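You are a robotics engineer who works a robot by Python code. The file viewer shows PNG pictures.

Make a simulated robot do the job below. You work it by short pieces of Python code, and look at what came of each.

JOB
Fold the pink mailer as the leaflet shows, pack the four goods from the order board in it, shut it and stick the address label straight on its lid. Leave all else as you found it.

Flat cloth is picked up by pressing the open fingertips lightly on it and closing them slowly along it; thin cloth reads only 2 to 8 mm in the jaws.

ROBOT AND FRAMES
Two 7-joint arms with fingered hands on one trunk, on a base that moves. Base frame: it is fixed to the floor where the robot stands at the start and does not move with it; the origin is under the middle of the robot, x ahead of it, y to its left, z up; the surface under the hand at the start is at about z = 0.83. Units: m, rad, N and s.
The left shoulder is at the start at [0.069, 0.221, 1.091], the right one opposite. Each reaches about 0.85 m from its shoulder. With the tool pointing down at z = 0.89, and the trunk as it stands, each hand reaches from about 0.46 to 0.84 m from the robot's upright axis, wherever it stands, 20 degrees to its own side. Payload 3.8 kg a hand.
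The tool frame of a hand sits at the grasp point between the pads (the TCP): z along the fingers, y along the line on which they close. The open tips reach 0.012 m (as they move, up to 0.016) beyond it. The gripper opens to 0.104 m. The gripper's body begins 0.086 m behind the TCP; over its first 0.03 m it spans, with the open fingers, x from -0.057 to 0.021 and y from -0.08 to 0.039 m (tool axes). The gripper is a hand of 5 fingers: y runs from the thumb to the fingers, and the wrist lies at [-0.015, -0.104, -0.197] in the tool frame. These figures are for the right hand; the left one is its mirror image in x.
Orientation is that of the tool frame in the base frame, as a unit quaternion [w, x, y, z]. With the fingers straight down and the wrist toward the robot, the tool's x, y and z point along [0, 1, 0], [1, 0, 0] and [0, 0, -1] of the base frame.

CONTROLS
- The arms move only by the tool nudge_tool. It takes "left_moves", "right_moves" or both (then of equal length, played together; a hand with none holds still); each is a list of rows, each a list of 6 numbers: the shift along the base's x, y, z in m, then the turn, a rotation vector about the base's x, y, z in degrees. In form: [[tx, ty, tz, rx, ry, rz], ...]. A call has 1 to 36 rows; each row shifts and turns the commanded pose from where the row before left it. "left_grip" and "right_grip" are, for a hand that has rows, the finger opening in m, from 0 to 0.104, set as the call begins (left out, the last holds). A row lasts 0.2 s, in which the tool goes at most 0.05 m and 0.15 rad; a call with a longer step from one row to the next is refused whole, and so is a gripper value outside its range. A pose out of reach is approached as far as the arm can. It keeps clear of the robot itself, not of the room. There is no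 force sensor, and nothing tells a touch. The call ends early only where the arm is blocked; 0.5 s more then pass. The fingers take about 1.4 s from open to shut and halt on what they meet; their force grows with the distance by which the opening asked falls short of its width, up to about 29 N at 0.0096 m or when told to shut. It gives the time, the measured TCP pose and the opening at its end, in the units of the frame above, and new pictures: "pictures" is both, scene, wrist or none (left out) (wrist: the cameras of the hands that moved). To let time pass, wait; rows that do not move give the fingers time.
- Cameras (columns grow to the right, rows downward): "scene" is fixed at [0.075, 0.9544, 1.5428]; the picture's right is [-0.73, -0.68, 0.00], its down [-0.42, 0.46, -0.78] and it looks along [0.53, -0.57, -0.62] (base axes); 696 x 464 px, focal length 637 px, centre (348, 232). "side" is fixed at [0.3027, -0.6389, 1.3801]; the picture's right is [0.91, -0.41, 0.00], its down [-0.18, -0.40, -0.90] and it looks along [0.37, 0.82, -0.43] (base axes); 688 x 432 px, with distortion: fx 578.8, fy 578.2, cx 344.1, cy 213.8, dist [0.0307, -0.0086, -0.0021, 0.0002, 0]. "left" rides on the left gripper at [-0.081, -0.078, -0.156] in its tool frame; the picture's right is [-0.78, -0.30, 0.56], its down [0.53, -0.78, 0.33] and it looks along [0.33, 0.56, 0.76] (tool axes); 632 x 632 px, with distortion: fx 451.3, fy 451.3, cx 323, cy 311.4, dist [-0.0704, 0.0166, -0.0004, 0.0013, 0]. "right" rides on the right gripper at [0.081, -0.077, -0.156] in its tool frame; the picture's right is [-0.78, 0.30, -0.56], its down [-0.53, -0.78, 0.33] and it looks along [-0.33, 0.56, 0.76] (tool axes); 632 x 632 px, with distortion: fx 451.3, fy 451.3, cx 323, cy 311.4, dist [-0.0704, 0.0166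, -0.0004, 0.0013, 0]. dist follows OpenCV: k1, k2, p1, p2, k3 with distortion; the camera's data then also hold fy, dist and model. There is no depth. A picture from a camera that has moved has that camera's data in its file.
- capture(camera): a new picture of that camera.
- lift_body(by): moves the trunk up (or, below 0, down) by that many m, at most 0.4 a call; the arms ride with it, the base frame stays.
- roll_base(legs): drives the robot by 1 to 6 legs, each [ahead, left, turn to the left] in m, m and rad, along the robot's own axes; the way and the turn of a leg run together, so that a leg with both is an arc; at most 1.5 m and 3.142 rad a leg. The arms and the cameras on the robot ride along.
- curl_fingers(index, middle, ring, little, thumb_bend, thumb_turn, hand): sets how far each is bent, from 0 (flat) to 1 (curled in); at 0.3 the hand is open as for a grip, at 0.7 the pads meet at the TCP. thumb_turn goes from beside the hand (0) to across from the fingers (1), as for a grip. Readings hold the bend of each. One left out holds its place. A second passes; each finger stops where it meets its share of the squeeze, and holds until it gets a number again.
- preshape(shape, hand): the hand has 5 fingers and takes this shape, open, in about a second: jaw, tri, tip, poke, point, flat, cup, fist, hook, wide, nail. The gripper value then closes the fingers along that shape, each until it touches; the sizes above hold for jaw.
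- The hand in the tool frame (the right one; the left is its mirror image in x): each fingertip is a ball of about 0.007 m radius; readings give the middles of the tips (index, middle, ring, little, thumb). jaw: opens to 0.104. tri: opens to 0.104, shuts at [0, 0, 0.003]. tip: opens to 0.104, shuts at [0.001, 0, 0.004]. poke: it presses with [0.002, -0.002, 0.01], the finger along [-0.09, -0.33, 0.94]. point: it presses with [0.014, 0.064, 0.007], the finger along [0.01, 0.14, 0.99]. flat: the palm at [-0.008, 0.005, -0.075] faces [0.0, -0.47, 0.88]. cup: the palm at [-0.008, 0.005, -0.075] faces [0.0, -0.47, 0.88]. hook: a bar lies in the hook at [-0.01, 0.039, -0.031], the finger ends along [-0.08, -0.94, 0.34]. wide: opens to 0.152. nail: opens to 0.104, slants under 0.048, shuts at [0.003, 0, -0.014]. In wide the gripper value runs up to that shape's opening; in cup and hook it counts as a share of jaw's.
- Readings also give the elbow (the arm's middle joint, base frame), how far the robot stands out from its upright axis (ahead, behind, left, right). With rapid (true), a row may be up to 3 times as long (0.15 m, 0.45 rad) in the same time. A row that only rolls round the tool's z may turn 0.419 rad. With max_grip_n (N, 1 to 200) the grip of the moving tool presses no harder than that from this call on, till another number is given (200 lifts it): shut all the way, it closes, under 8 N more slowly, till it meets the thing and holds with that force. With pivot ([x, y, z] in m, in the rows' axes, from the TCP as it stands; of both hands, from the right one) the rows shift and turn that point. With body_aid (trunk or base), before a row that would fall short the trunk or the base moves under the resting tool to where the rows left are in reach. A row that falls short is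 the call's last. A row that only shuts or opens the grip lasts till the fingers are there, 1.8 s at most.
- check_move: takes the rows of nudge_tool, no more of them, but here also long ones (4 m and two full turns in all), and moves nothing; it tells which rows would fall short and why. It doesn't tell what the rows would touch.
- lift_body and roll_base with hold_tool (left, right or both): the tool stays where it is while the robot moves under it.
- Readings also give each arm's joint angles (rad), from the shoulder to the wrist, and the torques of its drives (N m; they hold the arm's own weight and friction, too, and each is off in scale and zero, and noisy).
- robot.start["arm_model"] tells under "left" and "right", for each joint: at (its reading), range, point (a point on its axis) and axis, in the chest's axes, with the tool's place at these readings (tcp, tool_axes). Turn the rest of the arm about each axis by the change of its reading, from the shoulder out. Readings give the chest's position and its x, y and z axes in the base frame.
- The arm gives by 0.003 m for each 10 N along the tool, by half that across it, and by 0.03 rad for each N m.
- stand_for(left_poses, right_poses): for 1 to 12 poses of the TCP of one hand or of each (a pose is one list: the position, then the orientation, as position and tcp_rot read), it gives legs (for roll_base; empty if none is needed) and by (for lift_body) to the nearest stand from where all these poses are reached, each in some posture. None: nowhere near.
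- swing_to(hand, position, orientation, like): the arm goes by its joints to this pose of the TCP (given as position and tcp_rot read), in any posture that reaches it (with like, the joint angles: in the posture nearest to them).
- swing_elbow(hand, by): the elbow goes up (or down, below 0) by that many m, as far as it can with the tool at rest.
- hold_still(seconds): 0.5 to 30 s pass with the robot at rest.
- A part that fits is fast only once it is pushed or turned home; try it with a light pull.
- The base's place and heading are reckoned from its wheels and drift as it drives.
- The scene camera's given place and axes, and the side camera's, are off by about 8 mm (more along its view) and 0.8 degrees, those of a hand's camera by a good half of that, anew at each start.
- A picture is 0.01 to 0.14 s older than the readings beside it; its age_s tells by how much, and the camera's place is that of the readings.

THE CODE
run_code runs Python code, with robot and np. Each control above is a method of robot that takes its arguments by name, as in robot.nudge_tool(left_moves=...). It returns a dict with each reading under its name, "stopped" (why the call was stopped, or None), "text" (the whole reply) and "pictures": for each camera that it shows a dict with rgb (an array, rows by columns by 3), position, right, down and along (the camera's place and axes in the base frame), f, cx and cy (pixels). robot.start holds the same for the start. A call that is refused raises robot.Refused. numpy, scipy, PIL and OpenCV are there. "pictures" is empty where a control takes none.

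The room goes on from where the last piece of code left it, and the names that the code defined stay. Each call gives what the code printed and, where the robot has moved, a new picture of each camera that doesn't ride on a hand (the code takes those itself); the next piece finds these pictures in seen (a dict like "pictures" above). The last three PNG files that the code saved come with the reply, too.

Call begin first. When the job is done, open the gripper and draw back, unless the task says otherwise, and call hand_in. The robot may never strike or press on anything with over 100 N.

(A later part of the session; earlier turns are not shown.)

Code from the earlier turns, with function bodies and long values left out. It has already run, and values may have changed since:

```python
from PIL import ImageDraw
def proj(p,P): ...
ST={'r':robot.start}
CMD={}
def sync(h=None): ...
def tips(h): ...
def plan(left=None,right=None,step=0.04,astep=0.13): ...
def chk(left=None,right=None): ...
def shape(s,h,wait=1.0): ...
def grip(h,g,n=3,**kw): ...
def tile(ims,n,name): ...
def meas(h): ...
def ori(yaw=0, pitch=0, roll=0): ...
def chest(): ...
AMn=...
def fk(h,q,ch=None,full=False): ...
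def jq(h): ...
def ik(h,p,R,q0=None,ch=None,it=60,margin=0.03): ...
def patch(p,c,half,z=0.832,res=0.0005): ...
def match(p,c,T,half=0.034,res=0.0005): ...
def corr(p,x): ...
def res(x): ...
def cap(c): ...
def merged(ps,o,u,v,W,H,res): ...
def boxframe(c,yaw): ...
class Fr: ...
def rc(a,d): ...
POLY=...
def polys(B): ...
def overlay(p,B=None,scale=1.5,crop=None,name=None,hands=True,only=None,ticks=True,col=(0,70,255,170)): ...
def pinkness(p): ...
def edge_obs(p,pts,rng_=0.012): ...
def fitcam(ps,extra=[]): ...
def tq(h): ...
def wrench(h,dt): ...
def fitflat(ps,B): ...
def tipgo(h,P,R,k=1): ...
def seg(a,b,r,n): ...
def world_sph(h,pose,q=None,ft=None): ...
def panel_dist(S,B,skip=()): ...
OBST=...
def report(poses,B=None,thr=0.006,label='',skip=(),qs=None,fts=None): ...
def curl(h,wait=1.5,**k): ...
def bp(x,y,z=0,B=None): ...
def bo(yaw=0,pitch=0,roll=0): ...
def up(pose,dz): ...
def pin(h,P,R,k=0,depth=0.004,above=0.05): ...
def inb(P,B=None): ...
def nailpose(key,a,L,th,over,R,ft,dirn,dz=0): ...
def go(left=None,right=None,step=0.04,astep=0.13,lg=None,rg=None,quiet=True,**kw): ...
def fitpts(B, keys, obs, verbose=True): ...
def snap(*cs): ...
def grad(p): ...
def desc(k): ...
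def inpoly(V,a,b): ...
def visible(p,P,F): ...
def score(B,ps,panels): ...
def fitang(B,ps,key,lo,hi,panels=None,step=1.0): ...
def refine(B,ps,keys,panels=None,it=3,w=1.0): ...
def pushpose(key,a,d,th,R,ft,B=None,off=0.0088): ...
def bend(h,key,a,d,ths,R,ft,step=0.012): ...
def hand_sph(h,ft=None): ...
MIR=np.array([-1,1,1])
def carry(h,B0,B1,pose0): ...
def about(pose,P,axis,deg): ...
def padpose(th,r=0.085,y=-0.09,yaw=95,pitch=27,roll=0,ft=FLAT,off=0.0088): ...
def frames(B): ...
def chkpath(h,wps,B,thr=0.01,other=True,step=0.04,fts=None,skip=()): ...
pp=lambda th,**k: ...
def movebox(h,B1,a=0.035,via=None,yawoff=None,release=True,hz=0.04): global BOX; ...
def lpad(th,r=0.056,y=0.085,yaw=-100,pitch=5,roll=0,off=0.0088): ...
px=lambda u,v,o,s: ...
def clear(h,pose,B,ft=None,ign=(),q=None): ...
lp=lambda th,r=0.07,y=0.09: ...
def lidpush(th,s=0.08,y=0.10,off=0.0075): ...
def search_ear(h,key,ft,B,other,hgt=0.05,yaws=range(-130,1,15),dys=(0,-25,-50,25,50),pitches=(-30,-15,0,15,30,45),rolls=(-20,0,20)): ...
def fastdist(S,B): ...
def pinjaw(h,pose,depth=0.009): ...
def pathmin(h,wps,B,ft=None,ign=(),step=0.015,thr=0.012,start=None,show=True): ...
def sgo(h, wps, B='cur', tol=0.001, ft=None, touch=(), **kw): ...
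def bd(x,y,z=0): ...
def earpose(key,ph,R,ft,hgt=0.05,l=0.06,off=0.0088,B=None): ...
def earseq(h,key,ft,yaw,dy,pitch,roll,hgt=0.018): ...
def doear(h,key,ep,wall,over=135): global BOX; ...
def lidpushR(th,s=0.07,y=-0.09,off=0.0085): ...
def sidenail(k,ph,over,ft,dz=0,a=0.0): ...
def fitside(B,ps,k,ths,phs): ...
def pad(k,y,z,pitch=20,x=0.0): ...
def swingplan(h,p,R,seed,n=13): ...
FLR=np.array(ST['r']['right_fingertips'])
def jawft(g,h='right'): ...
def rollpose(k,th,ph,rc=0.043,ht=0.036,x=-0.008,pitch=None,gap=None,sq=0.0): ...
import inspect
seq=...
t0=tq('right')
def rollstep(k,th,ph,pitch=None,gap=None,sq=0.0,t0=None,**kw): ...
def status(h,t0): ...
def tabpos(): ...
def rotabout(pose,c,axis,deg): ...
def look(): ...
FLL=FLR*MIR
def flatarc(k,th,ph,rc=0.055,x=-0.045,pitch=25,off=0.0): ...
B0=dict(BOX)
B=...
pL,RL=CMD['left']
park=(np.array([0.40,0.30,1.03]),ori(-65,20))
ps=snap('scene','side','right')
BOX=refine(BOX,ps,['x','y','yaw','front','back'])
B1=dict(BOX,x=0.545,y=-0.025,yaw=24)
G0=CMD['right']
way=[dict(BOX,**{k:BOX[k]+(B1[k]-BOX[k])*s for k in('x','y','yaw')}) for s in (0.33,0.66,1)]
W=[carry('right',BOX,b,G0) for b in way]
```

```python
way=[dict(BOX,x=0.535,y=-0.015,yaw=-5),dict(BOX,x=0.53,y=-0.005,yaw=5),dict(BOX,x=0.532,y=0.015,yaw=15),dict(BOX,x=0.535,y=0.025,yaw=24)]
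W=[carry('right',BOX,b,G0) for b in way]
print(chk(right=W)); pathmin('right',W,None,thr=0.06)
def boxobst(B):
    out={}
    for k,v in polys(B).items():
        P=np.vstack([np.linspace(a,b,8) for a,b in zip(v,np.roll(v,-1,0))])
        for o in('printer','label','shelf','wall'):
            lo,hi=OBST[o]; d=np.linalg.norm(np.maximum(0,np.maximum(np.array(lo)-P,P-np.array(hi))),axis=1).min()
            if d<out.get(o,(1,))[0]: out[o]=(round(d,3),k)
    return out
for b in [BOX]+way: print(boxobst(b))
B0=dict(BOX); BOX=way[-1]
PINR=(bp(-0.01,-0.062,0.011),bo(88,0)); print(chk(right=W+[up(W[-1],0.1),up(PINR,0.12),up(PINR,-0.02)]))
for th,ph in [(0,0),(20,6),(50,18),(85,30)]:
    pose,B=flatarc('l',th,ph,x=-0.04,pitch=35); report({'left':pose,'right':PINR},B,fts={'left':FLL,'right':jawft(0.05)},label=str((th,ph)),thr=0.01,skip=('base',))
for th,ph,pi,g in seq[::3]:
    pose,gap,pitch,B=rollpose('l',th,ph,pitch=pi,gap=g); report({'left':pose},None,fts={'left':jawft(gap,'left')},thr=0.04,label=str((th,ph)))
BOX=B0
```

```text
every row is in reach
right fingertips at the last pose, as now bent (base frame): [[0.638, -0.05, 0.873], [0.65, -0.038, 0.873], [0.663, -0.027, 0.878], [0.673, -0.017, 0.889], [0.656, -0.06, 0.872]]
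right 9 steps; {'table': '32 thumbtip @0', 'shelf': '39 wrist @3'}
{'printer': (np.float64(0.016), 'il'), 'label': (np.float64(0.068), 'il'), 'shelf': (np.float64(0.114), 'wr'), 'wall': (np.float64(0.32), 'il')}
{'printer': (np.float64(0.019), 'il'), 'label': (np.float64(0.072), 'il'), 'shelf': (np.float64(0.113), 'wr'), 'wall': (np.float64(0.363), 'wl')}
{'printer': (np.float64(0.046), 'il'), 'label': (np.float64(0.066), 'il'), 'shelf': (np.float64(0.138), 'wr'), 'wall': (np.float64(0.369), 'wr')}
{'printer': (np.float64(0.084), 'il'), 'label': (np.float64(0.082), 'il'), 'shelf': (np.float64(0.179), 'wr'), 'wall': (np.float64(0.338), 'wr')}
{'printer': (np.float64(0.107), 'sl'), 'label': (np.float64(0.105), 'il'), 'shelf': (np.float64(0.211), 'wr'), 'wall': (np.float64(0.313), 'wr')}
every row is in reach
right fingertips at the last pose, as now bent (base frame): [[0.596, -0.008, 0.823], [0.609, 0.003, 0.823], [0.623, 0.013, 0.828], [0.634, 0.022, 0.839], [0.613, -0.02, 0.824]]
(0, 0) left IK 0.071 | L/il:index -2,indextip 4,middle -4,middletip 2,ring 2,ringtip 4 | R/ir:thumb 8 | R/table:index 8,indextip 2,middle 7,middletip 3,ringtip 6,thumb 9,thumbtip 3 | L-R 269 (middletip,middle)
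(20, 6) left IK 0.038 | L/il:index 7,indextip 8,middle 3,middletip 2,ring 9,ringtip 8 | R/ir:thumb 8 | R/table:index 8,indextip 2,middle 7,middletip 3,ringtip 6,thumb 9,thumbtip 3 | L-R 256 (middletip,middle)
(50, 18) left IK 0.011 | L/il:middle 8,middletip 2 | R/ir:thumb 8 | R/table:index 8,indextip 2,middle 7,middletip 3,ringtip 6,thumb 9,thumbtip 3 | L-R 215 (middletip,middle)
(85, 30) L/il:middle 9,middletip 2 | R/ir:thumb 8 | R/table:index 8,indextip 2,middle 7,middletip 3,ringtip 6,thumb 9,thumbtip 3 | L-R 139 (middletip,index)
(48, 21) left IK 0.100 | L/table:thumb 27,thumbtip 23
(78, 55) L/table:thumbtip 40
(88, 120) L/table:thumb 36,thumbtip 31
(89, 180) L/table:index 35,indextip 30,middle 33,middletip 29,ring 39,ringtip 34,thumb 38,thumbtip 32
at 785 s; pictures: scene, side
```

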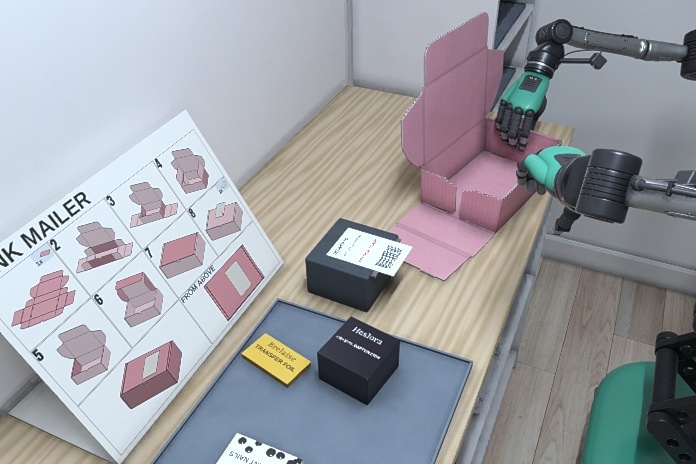

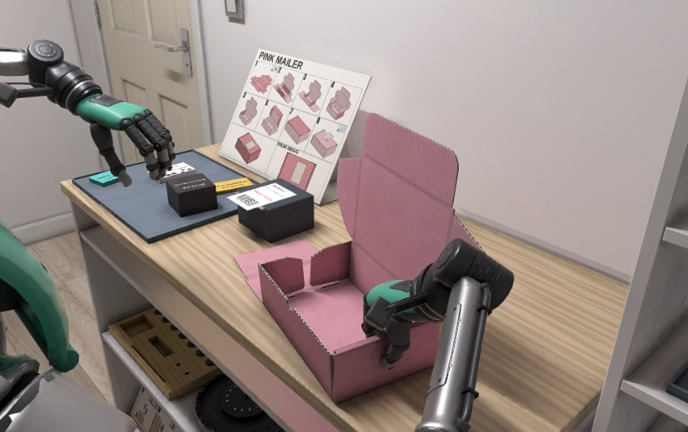

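```python
B0=dict(BOX)
def ikerr(h,poses):
    q=jq(h); m=0
    for p in poses:
        q,e=ik(h,*p,q0=q); m=max(m,e)
    return m
for x,y,yaw in [(0.55,-0.03,22),(0.55,-0.01,20),(0.545,-0.02,20),(0.54,-0.02,18),(0.535,-0.01,15),(0.53,0,12),(0.53,-0.01,12),(0.55,-0.04,24)]:
    BOX=dict(B0,x=x,y=y,yaw=yaw)
    L1=[flatarc('l',th,ph,x=-0.05,pitch=30)[0] for th,ph in [(85,30),(50,18),(20,6),(0,0)]]; L1.append((L1[-1][0]+bd(0,0.04,-0.01),L1[-1][1]))
    L2=[rollpose('l',th,ph,pitch=pi,gap=g)[0] for th,ph,pi,g in seq[::-1]]; L2.append((L2[-1][0]+bd(0,0.03,0),L2[-1][1]))
    Gn=(bp(-0.008,-0.1225,0.04),bo(90,-3))
    c=clear('left',L1[3],None,FLL)
    print(x,y,yaw,'flat %.3f roll %.3f'%(ikerr('left',L1),ikerr('left',L2)),'R %.3f'%ikerr('right',[Gn,(bp(-0.01,-0.062,-0.008),bo(88,0))]),'table',c['table'],'shelf',clear('right',Gn,None,None)['shelf'])
BOX=B0; print(ST['r']['chest_position'] if 'chest_position' in ST['r'] else [k for k in ST['r']])
```

```text
0.55 -0.03 22 flat 0.000 roll 0.000 R 0.000 table (np.float64(-0.004844595715208782), np.str_('littletip')) shelf (np.float64(0.038306688679838656), np.str_('wrist'))
0.55 -0.01 20 flat 0.000 roll 0.000 R 0.000 table (np.float64(-0.007698809904791486), np.str_('little')) shelf (np.float64(0.055376098508405046), np.str_('wrist'))
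0.545 -0.02 20 flat 0.000 roll 0.000 R 0.000 table (np.float64(-0.007127602977528917), np.str_('little')) shelf (np.float64(0.045376098508405065), np.str_('wrist'))
0.54 -0.02 18 flat 0.000 roll 0.000 R 0.000 table (np.float64(-0.008), np.str_('little')) shelf (np.float64(0.04291830652972268), np.str_('wrist'))
0.535 -0.01 15 flat 0.000 roll 0.000 R 0.000 table (np.float64(-0.008), np.str_('little')) shelf (np.float64(0.05156025796840289), np.str_('wrist'))
0.53 0 12 flat 0.000 roll 0.000 R 0.000 table (np.float64(-0.008), np.str_('ring')) shelf (np.float64(0.0626899667256165), np.str_('wrist'))
0.53 -0.01 12 flat 0.000 roll 0.000 R 0.000 table (np.float64(-0.008), np.str_('ring')) shelf (np.float64(0.0533147832141491), np.str_('wrist'))
0.55 -0.04 24 flat 0.000 roll 0.000 R 0.000 table (np.float64(0.004710072269765892), np.str_('littletip')) shelf (np.float64(0.03147813769879564), np.str_('wrist'))
['stopped', 'text', 'time', 'left_position', 'left_tcp_rot', 'left_finger_gap', 'left_shape', 'left_bend', 'left_fingertips', 'left_joint angles', 'left_joint torques', 'left_elbow', 'right_position', 'right_tcp_rot', 'right_finger_gap', 'right_shape', 'right_bend', 'right_fingertips', 'right_joint angles', 'right_joint torques', 'right_elbow', "left joints allow a turn about the tool's z of", 'trunk travel left (down, up)', 'robot x, y, heading', 'stands out', 'chest position', 'chest axes', 'pictures']
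at 785 s; pictures: none, as the robot has not moved
```

```python
grip('right',0.03,4,max_grip_n=200)
Gn=(bp(-0.008,-0.1225,0.04),bo(87,-3))
sgo('right',[Gn],ft=jawft(0.03),step=0.01,astep=0.08,touch=('sr','efr','ebr','ir','pr'))
grip('right',0.0,5,max_grip_n=18)
G0=CMD['right']
way=[dict(BOX,x=0.537,y=-0.017,yaw=-5),dict(BOX,x=0.535,y=-0.02,yaw=5),dict(BOX,x=0.54,y=-0.022,yaw=15),dict(BOX,x=0.543,y=-0.025,yaw=25)]
W=[up(carry('right',BOX,b,G0),0.001) for b in way]
print(chk(right=W)); w=pathmin('right',W,None,thr=0.06)
assert w.get('shelf',1)>0.025 and 'IK' not in w
go(right=W,step=0.01,astep=0.04)
ps=snap('scene','side','right','left')
BOX=refine(dict(way[-1],yaw=21),ps,['x','y','yaw'],w=4); BOX=refine(BOX,ps,['x','y','yaw','front','back'])
tile([overlay(p,BOX,1.0) for p in ps],2,'a.png')
```

```text
every row is in reach
right fingertips at the last pose, as now bent (base frame): [[0.664, -0.094, 0.872], [0.677, -0.084, 0.873], [0.69, -0.073, 0.876], [0.702, -0.064, 0.89], [0.68, -0.106, 0.875]]
right 8 steps; {'table': '32 indextip @0', 'shelf': '38 wrist @5'}
{'x': 0.56, 'y': -0.0203, 'yaw': 16.8}
{'x': 0.5616, 'y': -0.0189, 'yaw': 15.7864, 'front': 92.9091, 'back': 86.1045}
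at 795 s; pictures: scene, side, a.png
```

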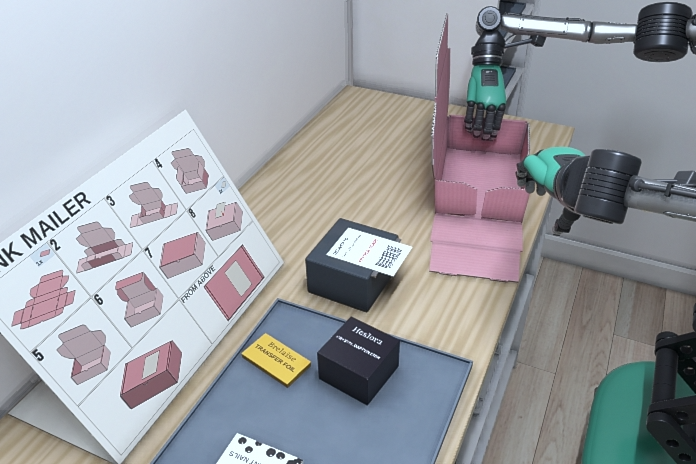

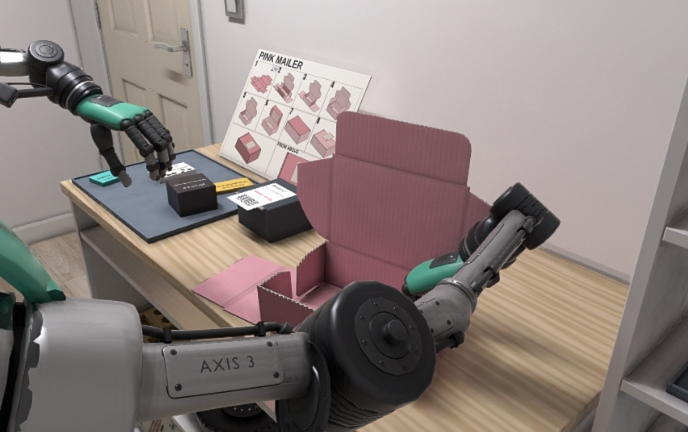

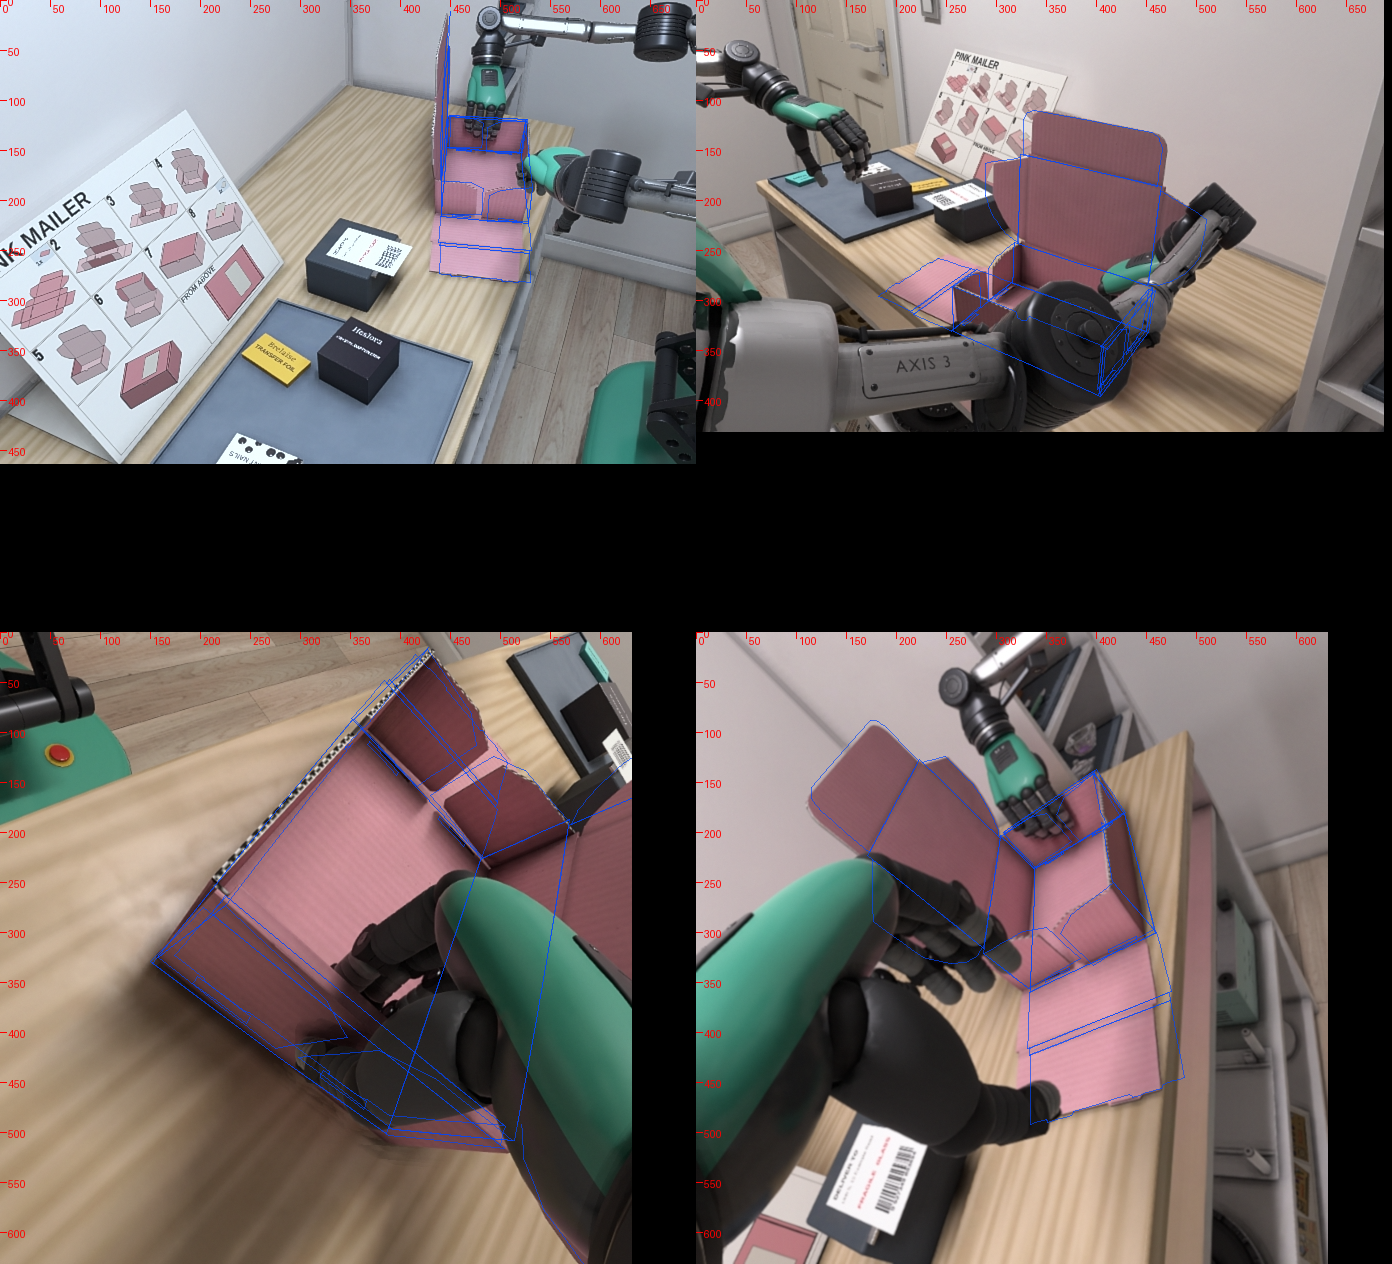

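```python
from scipy.optimize import minimize
def fitpose(B,ps,yaws=(-8,-4,0,4,8),dxy=(0,),panels=None,verbose=True):
    panels=panels or list(POLY); best=[]
    for dyw in yaws:
        for dx in dxy:
            for dy in dxy:
                f=lambda v:-score(dict(B,x=B['x']+v[0]*0.005,y=B['y']+v[1]*0.005,yaw=B['yaw']+v[2]*1.5),ps,panels)
                v0=np.array([dx/0.005,dy/0.005,dyw/1.5])
                r=minimize(f,v0,method='Nelder-Mead',options=dict(initial_simplex=np.vstack([v0,v0+np.eye(3)]),xatol=0.04,fatol=0.01,maxfev=90)); best.append((r.fun,tuple(r.x)))
    best.sort(); s,v=best[0]; B=dict(B,x=B['x']+v[0]*0.005,y=B['y']+v[1]*0.005,yaw=B['yaw']+v[2]*1.5)
    if verbose: print('pose %.4f %.4f %.2f'%(B['x'],B['y'],B['yaw']),[round(-b[0],1) for b in best[:5]])
    return B
grip('right',0.05,5,max_grip_n=200)
p,R=CMD['right']; go(right=[(p+[0,0,0.08],R),(p+[-0.06,-0.0,0.13],ori(85,0))],step=0.02)
ps=snap('scene','side','right','left')
BOX=fitpose(dict(BOX,front=88,x=0.568,yaw=12.5),ps,yaws=(-3,0,3),dxy=(-0.004,0.004)); BOX=refine(BOX,ps,['front','back','lid','efl','ebl'])
tile([overlay(p,BOX,1.0) for p in ps],2,'a.png')
```

```text
pose 0.5675 -0.0177 13.50 [np.float64(104.5), np.float64(104.5), np.float64(104.5), np.float64(104.5), np.float64(104.4)]
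{'front': 88.0, 'back': 86.1045, 'lid': 0.45, 'efl': 88.7432, 'ebl': 90.6318}
at 799 s; pictures: scene, side, a.png
```

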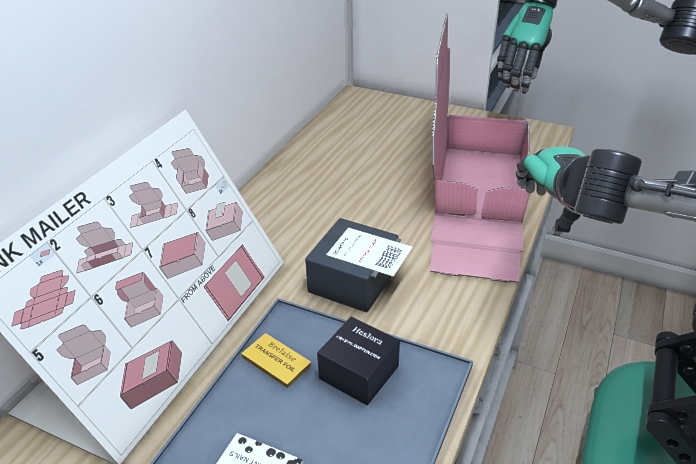

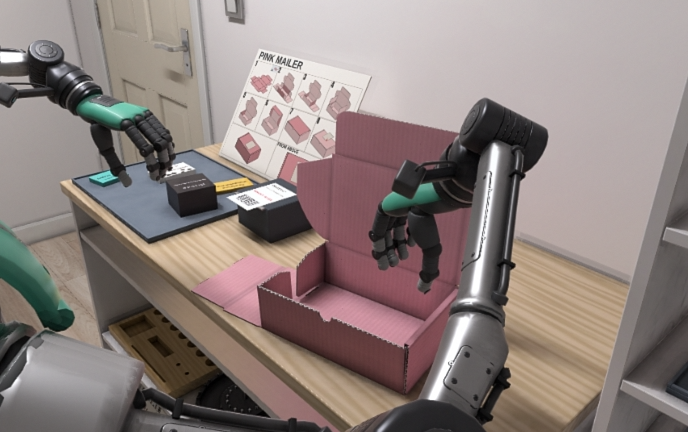

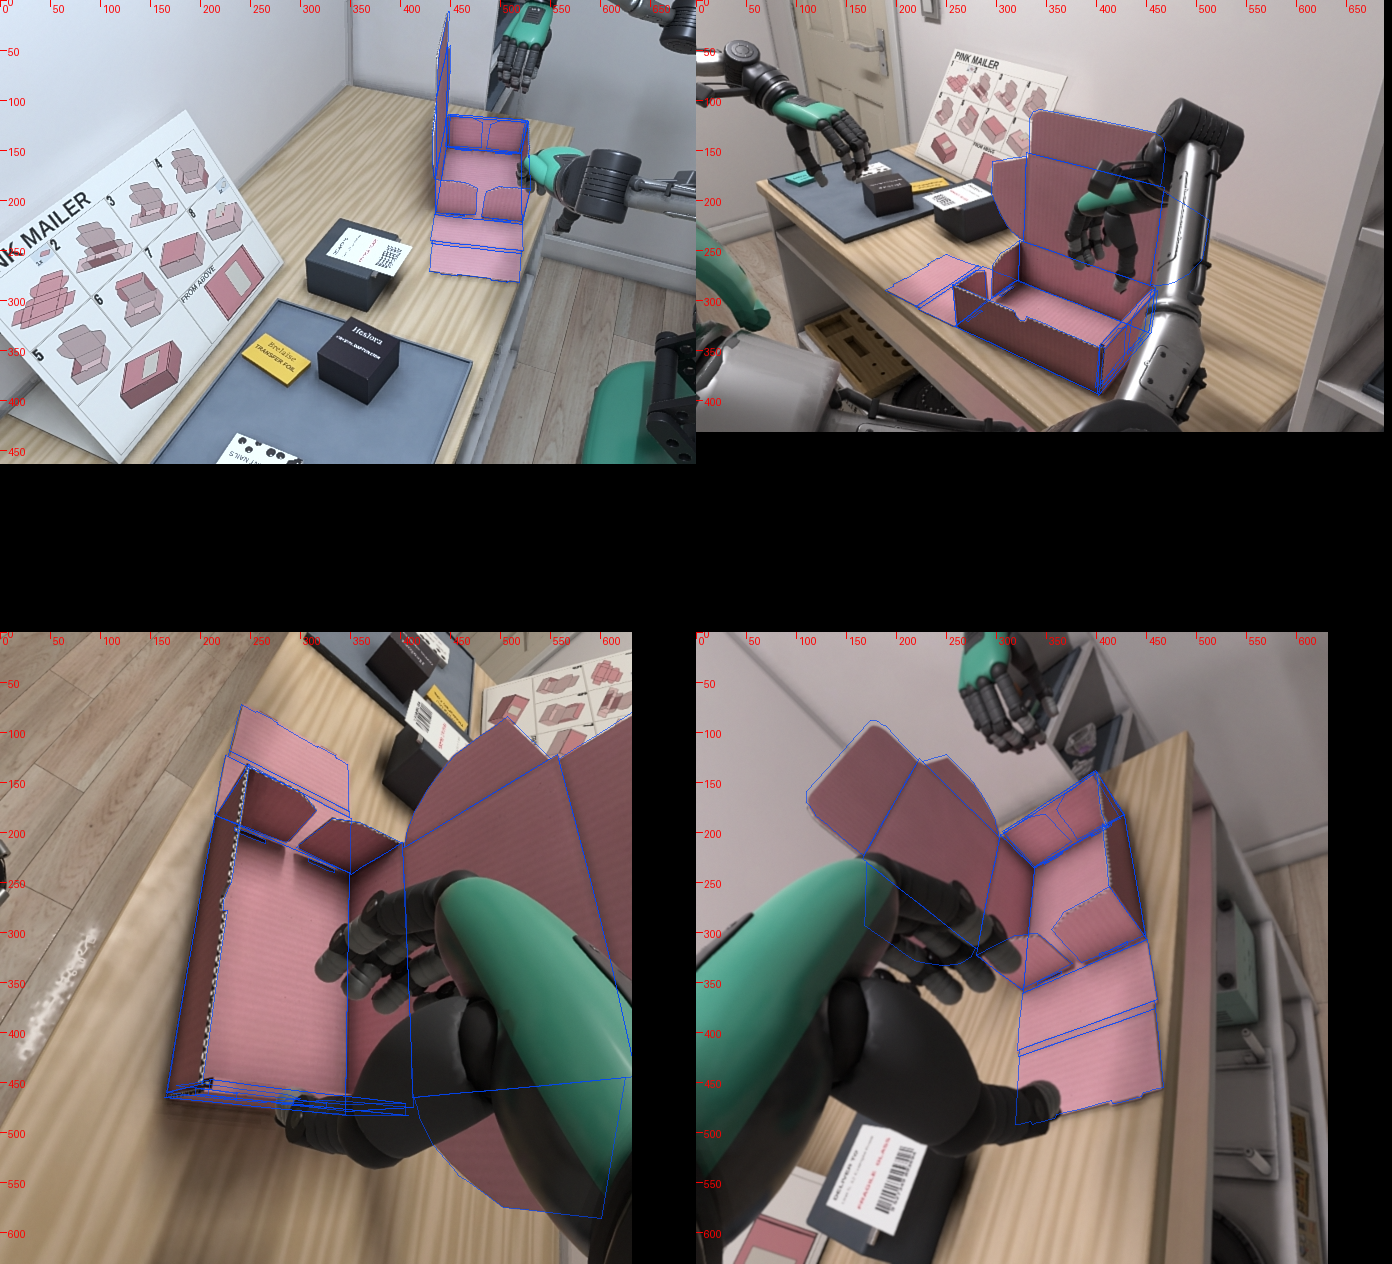

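```python
def drawlines(p,lines,scale=3,crop=None,name=None):
    im=overlay(p,None,scale,crop); d=ImageDraw.Draw(im,'RGBA'); o=np.array(crop[:2]) if crop else 0
    for L,c in lines:
        uv=(proj(p,np.array(L))+0.5-o)*scale-0.5; d.line([tuple(q) for q in uv if not np.isnan(q).any()],fill=c)
    if name: im.save(name)
    return im
lines=[(np.linspace([x,-0.2,0.833],[x,0.4,0.833],20),c) for x,c in[(0.435,(255,0,0)),(0.415,(0,255,0)),(0.395,(0,0,255))]]
tile([drawlines(ps[3],lines,2.5,(350,250,600,560)),drawlines(ps[0],lines,4,(440,160,600,350))],2,'b.png')
```

```text
at 799 s; pictures: b.png
```

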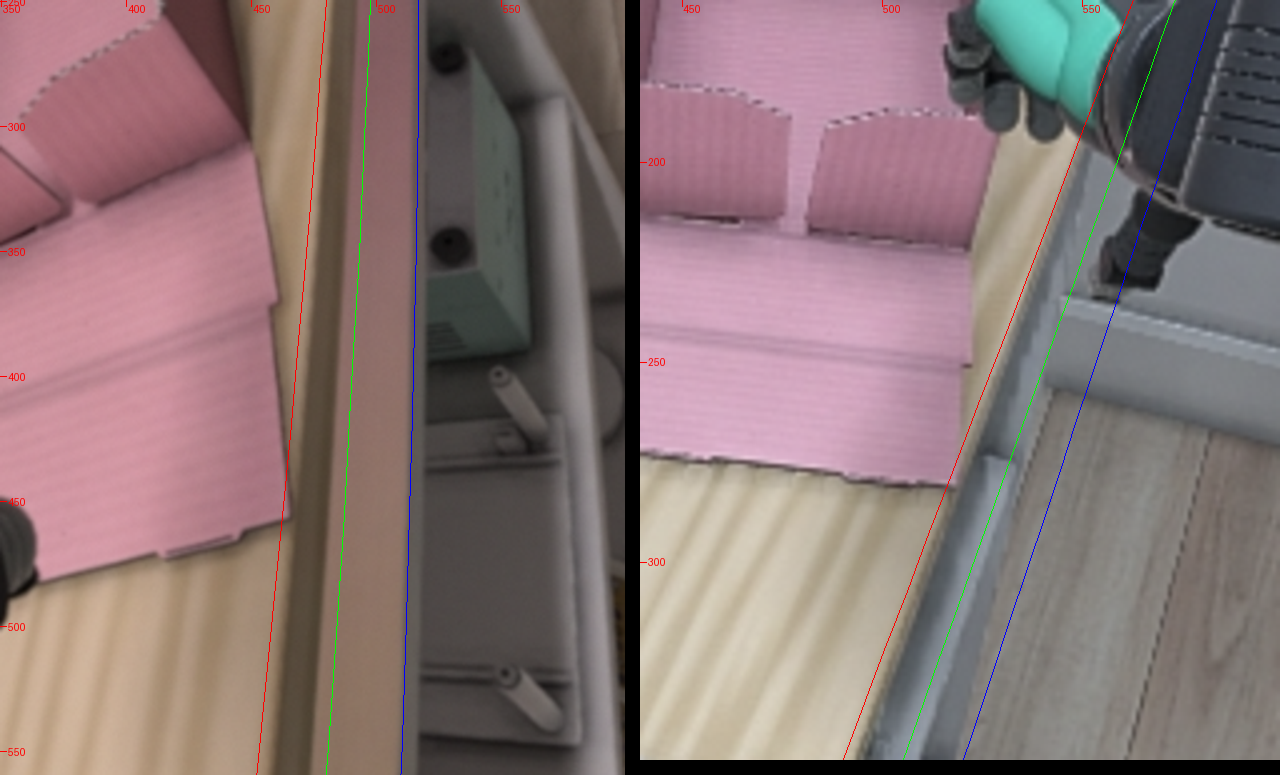

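```python
OBST['table']=([0.430,-0.32,0.79],[1.01,1.08,0.833])
B1=dict(BOX,x=0.541,y=-0.035,yaw=27)
f=frames(BOX)['front']; G=(f.P(0.02,0.04,-0.001),bo(15,0))
W=[up(G,0.085),G,up(carry('right',BOX,B1,G),0.002)]
print(chk(right=W)); pathmin('right',W[:2],BOX,jawft(0.05))
```

```text
every row is in reach
right fingertips at the last pose, as now bent (base frame): [[0.537, -0.026, 0.874], [0.551, -0.034, 0.875], [0.566, -0.043, 0.878], [0.581, -0.048, 0.89], [0.51, -0.086, 0.875]]
right 16 steps; {}
at 799 s; pictures: scene, side
```

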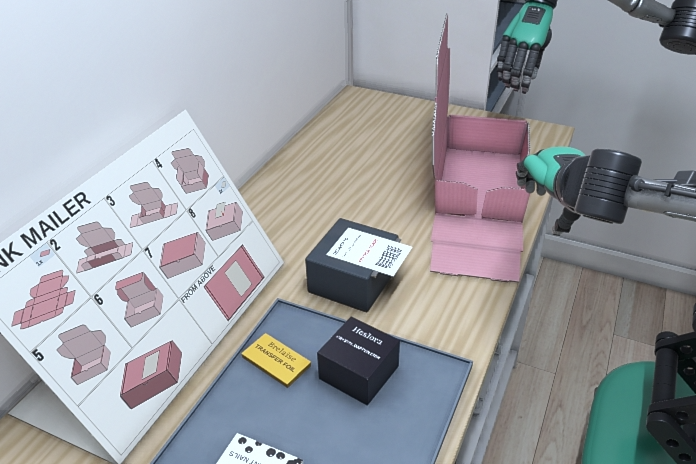

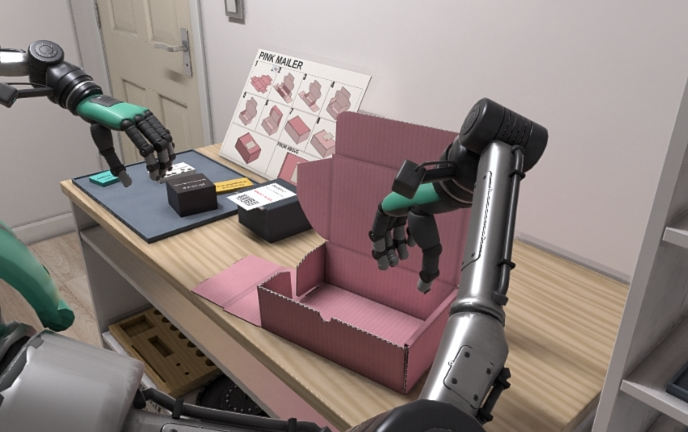

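```python
def movebox2(h,B1,a=0.02,yawoff=3,n=20,hz=0.04,via=(),cams=('scene','side','left','right'),lag=0.7):
    global BOX
    f=frames(BOX)['front']; G=(f.P(a,hz,-0.001),bo(yawoff,0))
    W=[up(G,0.085),G]+[up(carry(h,BOX,b,G),0.002) for b in list(via)+[B1]]
    t=chk(**{h:W}); assert 'every row' in t,t
    sgo(h,W[:1],ft=jawft(0.05,h)); sgo(h,W[1:2],ft=jawft(0.05,h),step=0.02)
    grip(h,0.0,5,max_grip_n=n)
    go(**{h:W[2:]},step=0.012,astep=0.05)
    go(**{h:[up(W[-1],-0.002)]})
    grip(h,0.05,5,max_grip_n=200)
    go(**{h:[up(W[-1],0.09)]},step=0.02)
    ps=snap(*cams); BOX=fitpose(B1,ps,yaws=(-8,-4,0,4,8),dxy=(0,)); BOX=refine(BOX,ps,['front','back','lid'])
    return ps
ps=movebox2('right',B1,a=0.02,yawoff=3)
tile([overlay(p,BOX,1.0) for p in ps],2,'a.png')
```

```text
pose 0.5445 -0.0473 19.04 [np.float64(100.3), np.float64(100.3), np.float64(100.2), np.float64(100.2), np.float64(99.7)]
{'front': 88.0, 'back': 84.9045, 'lid': 1.4455}
at 813 s; pictures: scene, side, a.png
```

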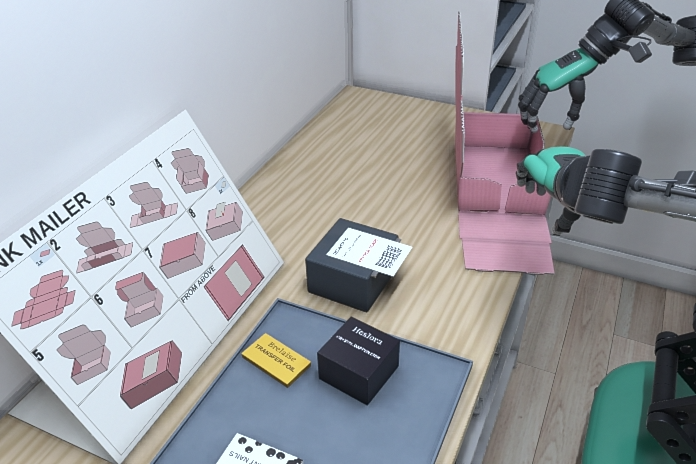

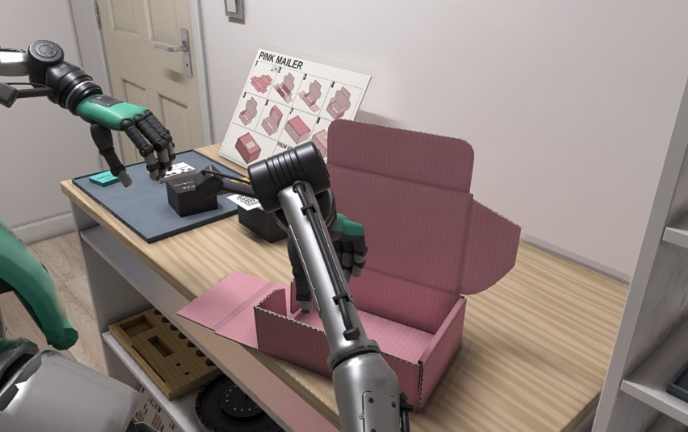

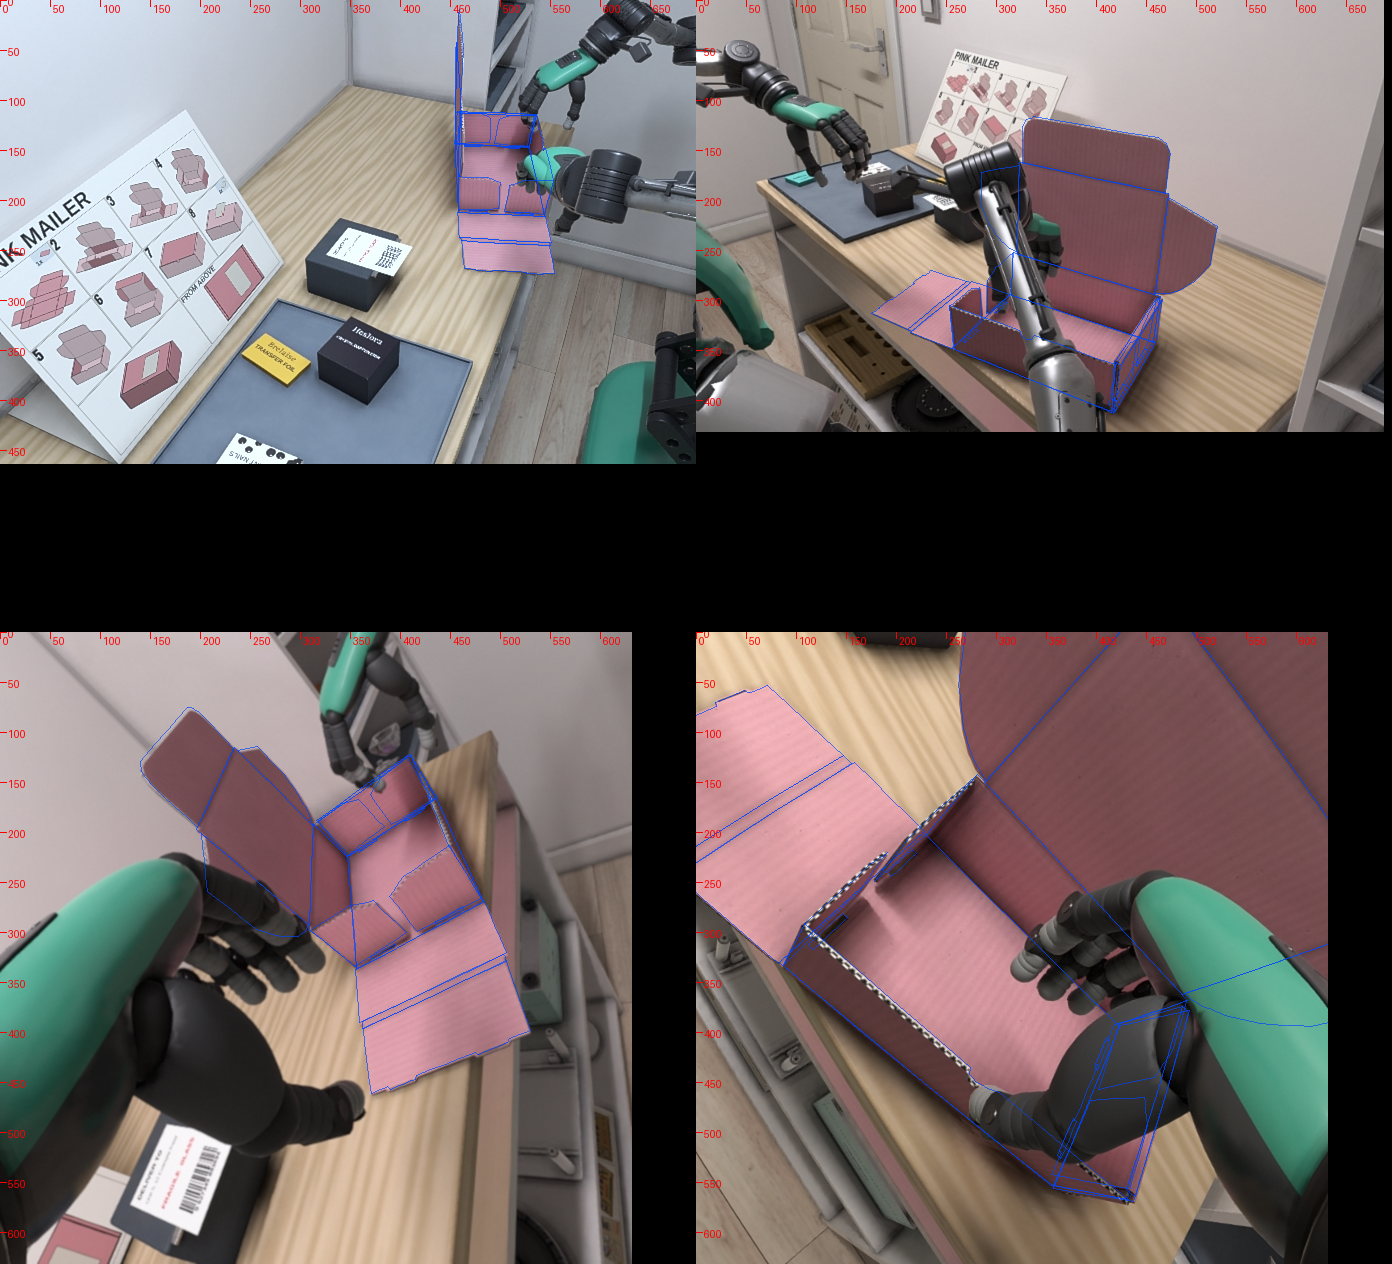

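```python
PINR=(bp(-0.01,-0.062,0.011),bo(88,0))
W=[up(PINR,0.13),up(PINR,0.006)]
print(chk(right=W+[up(PINR,-0.018)]))
sgo('right',W[:1],ft=jawft(0.05)); sgo('right',W[1:],ft=jawft(0.05),step=0.02)
t=tq('right'); go(right=[up(PINR,-0.017)],step=0.004); print('pin',tips('right')[:,2]-0.007,np.round(wrench('right',tq('right')-t),1))
shape('flat','left',0.5)
FL2=curl('left',1.0,ring=1,little=1)
p,R=meas('left'); FL2=(tips('left')-p)@R; print(FL2, FLL)
```

```text
every row is in reach
right fingertips at the last pose, as now bent (base frame): [[0.61, -0.056, 0.825], [0.624, -0.046, 0.825], [0.638, -0.036, 0.828], [0.649, -0.025, 0.841], [0.653, -0.106, 0.826]]
right at [ 0.5558 -0.1064  0.8437] err mm [ 0.6  2.8 14.5] rot err [ 0.6 -0.2 -0. ] gap 0.0512
pin [0.8341 0.8348 0.836  0.8488 0.8344] [-3.4 -3.4 23.5]
[[-0.0114  0.096  -0.0249]
 [ 0.0112  0.1059 -0.0194]
 [ 0.0231 -0.0245 -0.0364]
 [ 0.0368 -0.0208 -0.0392]
 [-0.04    0.057  -0.0468]] [[-0.0121  0.096  -0.0244]
 [ 0.011   0.1061 -0.0193]
 [ 0.0327  0.097  -0.0238]
 [ 0.0557  0.0768 -0.0358]
 [-0.04    0.0558 -0.0469]]
at 824 s; pictures: scene, side
```

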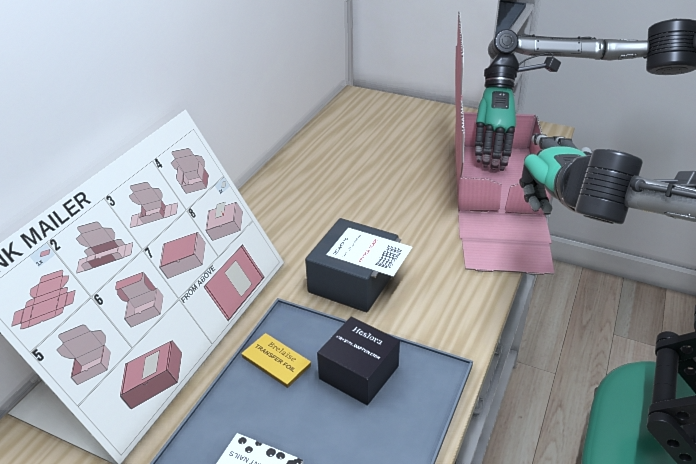

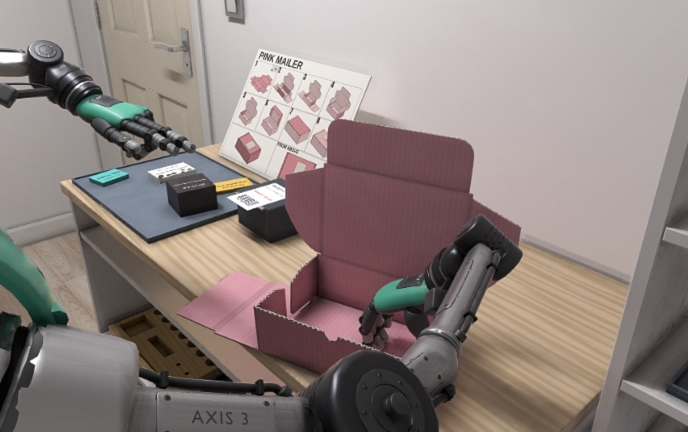

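```python
def flat2(th,ph,rc=0.058,x=-0.053,pitch=33,yo=8,off=0.0):
    B=dict(BOX,sl=th,pl=ph/2,il=ph/2); P=frames(B)['il'].P(x,rc,-0.009-off); R=bo(-90+yo,pitch)
    return (P-R@FL2[1],R),B
a0=flat2(0,0,rc=0.105,off=0.012)[0]; a1=flat2(0,0,off=0.012)[0]
W=[(a0[0]+[-0.03,0,0.08],a0[1]),a0,a1]
pathmin('left',W,BOX,FL2,thr=0.02)
arc=[(0,0),(8,2),(16,5),(25,8),(35,12),(45,16),(55,20),(65,24),(75,27),(84,30)]
for th,ph in arc:
    pose,B=flat2(th,ph,pitch=33-th*0.12); report({'left':pose},B,fts={'left':FL2},label=str((th,ph)),thr=0.008)
print(chk(left=W+[flat2(th,ph,pitch=33-th*0.12)[0] for th,ph in arc]))
```

```text
left 26 steps; {'IK': '-79  @25', 'il': '6 index @25', 'table': '16 middletip @25'}
(0, 0) left IK 0.071 | L/il:index -1,indextip 3,middle -4,middletip 2
(8, 2) left IK 0.053 | L/il:index 1,indextip 4,middle -1,middletip 2
(16, 5) left IK 0.036 | L/il:index 3,indextip 6,middle 2,middletip 2
(25, 8) left IK 0.019 | L/il:index 6,indextip 7,middle 3,middletip 2
(35, 12) left IK 0.003 | L/il:middle 5,middletip 2
(45, 16) L/il:middle 6,middletip 2
(55, 20) L/il:middle 7,middletip 2
(65, 24) L/il:middletip 2
(75, 27) L/il:middletip 2
(84, 30) L/il:middletip 2
left hand would fall short: row 1, 2, 3, 4, 5, 6, 7 (row 1: joint 3, 5 at its end (1 is at the shoulder); short by 0.007 m and 0.017 rad; another posture of the arm reaches the last pose; with body_aid the robot looks for a place from which the rows are in reach)
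left fingertips at the last pose, as now bent (base frame): [[0.464, 0.027, 0.979], [0.489, 0.035, 0.977], [0.406, 0.133, 0.943], [0.418, 0.141, 0.946], [0.413, 0.038, 0.984]]
at 824 s; pictures: scene, side
```

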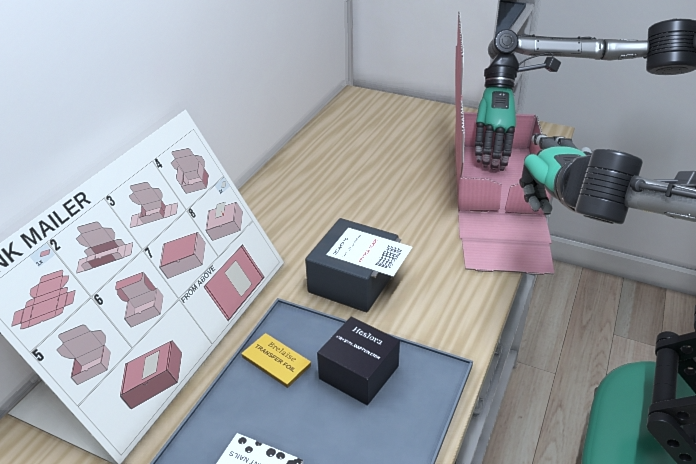

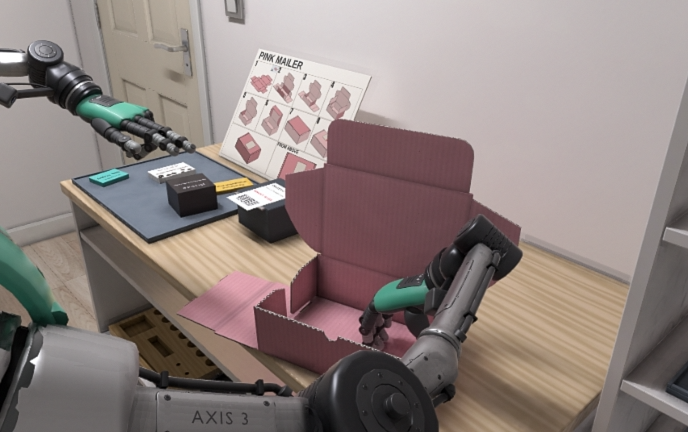

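```python
print(jq('left'), jq('right'))
print([j['range'] for j in robot.start['arm_model']['left']['joints']] if 'joints' in robot.start['arm_model']['left'] else robot.start['arm_model']['left'])
```

```text
[ 0.845  1.806 -0.84   2.011  2.651 -0.906 -1.293] [ 1.126  0.389 -0.894  0.972  1.55  -1.534 -1.471]
{'at': [0.70494, 1.26833, 0.22358, 2.10173, 1.34303, -1.77779, 0.45099], 'range': [[-1.15192, 2.96706], [-0.40143, 2.56563], [-2.56563, 2.56563], [0.03491, 2.51327], [-2.86234, 2.86234], [-2.00713, 2.00713], [-3.00197, 3.00197]], 'point': [[0.0397, 0.152, 0.0002], [0.0397, 0.221, 0.0002], [0.0566, 0.3046, -0.0196], [0.1139, 0.5017, -0.0425], [0.1725, 0.4823, 0.0474], [0.2671, 0.3872, 0.2256], [0.3085, 0.3872, 0.1894]], 'axis': [[0.0, -1.0, -0.0001], [0.7615, 0.0, 0.6481], [-0.1931, -0.9546, 0.2268], [0.7722, -0.2905, -0.5651], [-0.4242, 0.4265, -0.7988], [-0.2865, -0.9, -0.3284], [-0.7535, 0.0, 0.6574]], 'slides': [False, False, False, False, False, False, False], 'tcp': [0.4099, 0.3722, 0.0541], 'tool_axes': [[0.0, 1.0, 0.0], [0.9785, 0.0, 0.2062], [0.2062, 0.0, -0.9785]]}
at 824 s; pictures: none, as the robot has not moved
```

```python
rg_=np.random.default_rng(0)
def postures(h,pose,n=60):
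    rng=AMn[h]['rng']; out=[]
    for i in range(n):
        q,e=ik(h,*pose,q0=rg_.uniform(rng[:,0],rng[:,1]),it=80)
        if e<0.001:
            m=min((q-rng[:,0]).min(),(rng[:,1]-q).min())
            if not any(np.abs(q-o[1]).max()<0.35 for o in out): out.append((m,q))
    out.sort(key=lambda o:-o[0]); return out
def follow(h,poses,q):
    rng=AMn[h]['rng']; E=0; M=9; old=CMD[h]; CMD[h]=poses[0]; P=plan(**{h:poses[1:]},step=0.02,astep=0.1)[h]; CMD[h]=old
    for p in P:
        q,e=ik(h,*p,q0=q); E=max(E,e); M=min(M,(q-rng[:,0]).min(),(rng[:,1]-q).min())
    return round(E,3),round(M,2),q
for yo,pi in [(8,33),(0,33),(0,25),(-5,30),(0,45)]:
    a0=flat2(0,0,rc=0.105,off=0.012,yo=yo,pitch=pi)[0]; a1=flat2(0,0,off=0.012,yo=yo,pitch=pi)[0]
    A=[a0,a1]+[flat2(th,ph,pitch=pi-th*0.12,yo=yo)[0] for th,ph in arc]
    print(yo,pi,clear('left',a1,None,FL2)['table'])
    for m,q in postures('left',a0)[:5]:
        el=fk('left',q,None,True)[1][3] if False else fk('left',q,chest(),True)[1][3]
        print('  ',round(m,2),np.round(q,2),'elbow',np.round(el,2),follow('left',A,q)[:2])
```

```text
8 33 (np.float64(0.01639038907094493), np.str_('middletip'))
   0.93 [-0.2   1.26 -0.44  1.58 -0.25  0.86  0.92] elbow [0.03 0.5  1.07] (0.0, np.float64(0.3))
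   0.79 [-0.36  0.89  0.04  1.58 -0.84  1.04  1.27] elbow [-0.02  0.45  1.  ] (0.0, np.float64(0.3))
   0.73 [ 0.97  1.4  -1.84  1.58  0.26  0.86  0.57] elbow [0.09 0.5  1.12] (0.0, np.float64(0.3))
   0.62 [-0.35  0.85  0.08  1.58  2.24 -1.07 -1.84] elbow [-0.02  0.44  0.99] (0.0, np.float64(0.3))
   0.36 [-0.1   0.2   0.59  1.58  1.49 -1.65 -1.66] elbow [0.   0.29 0.9 ] (0.0, np.float64(0.3))
0 33 (np.float64(0.012882742736049127), np.str_('palm'))
   1.0 [ 0.24  1.28 -0.87  1.45 -0.24  1.    0.9 ] elbow [0.07 0.49 1.08] (0.0, np.float64(0.43))
   0.96 [-0.02  1.17 -0.48  1.45 -0.47  1.05  1.04] elbow [0.04 0.49 1.05] (0.0, np.float64(0.43))
   0.67 [-0.16  0.72  0.12  1.45 -1.11  1.34  1.35] elbow [0.01 0.42 0.96] (0.0, np.float64(0.43))
   0.52 [-0.12  0.55  0.28  1.45  1.82 -1.49 -1.74] elbow [0.01 0.38 0.93] (0.0, np.float64(0.43))
   0.27 [-0.07  1.13 -0.39  1.45  2.6  -1.07 -2.06] elbow [0.04 0.48 1.04] (0.0, np.float64(0.21))
0 25 (np.float64(0.012598434105679263), np.str_('palm'))
   0.93 [ 0.89  1.43 -1.6   1.58 -0.15  0.85  0.9 ] elbow [0.08 0.51 1.13] (0.0, np.float64(0.39))
   0.93 [ 0.39  1.41 -1.04  1.58 -0.28  0.87  0.99] elbow [0.07 0.51 1.11] (0.0, np.float64(0.39))
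   0.93 [-0.18  1.22 -0.28  1.58 -0.66  0.96  1.23] elbow [0.03 0.49 1.06] (0.0, np.float64(0.39))
   0.71 [-0.25  0.97  0.01  1.58  2.15 -1.13 -1.74] elbow [0.01 0.46 1.01] (0.0, np.float64(0.39))
   0.33 [-0.15  1.25 -0.33  1.58  2.53 -0.95 -1.94] elbow [0.04 0.49 1.07] (0.0, np.float64(0.28))
-5 30 (np.float64(0.0030917709835274892), np.str_('palm'))
   0.97 [ 0.76  1.32 -1.45  1.41 -0.17  1.03  0.87] elbow [0.1 0.5 1.1] (0.0, np.float64(0.5))
   0.93 [ 0.25  1.24 -0.78  1.41 -0.44  1.08  1.03] elbow [0.07 0.49 1.07] (0.0, np.float64(0.5))
   0.82 [-0.02  1.06 -0.3   1.41 -0.76  1.18  1.2 ] elbow [0.04 0.47 1.02] (0.0, np.float64(0.5))
   0.61 [-0.07  0.97 -0.17  1.41  2.25 -1.25 -1.88] elbow [0.03 0.46 1.01] (0.0, np.float64(0.5))
   0.61 [-0.08  0.77  0.06  1.41 -1.14  1.4   1.36] elbow [0.03 0.43 0.97] (0.0, np.float64(0.5))
0 45 (np.float64(0.012758682651538247), np.str_('palm'))
   0.79 [ 0.51  1.15 -1.27  1.21  0.05  1.22  0.67] elbow [0.1  0.48 1.05] (0.0, np.float64(0.52))
   0.75 [ 0.09  1.   -0.56  1.21 -0.39  1.26  0.91] elbow [0.06 0.46 1.01] (0.0, np.float64(0.52))
   0.56 [-0.04  0.66  0.02  1.21  2.2  -1.45 -1.98] elbow [0.03 0.4  0.94] (0.0, np.float64(0.52))
   0.32 [ 1.17  1.1  -2.25  1.21  0.53  1.29  0.42] elbow [0.16 0.47 1.09] (0.0, np.float64(0.29))
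   0.14 [ 0.12  0.2   0.62  1.21  1.5  -1.87 -1.86] elbow [0.06 0.3  0.89] (0.0, np.float64(0.16))
at 824 s; pictures: none, as the robot has not moved
```

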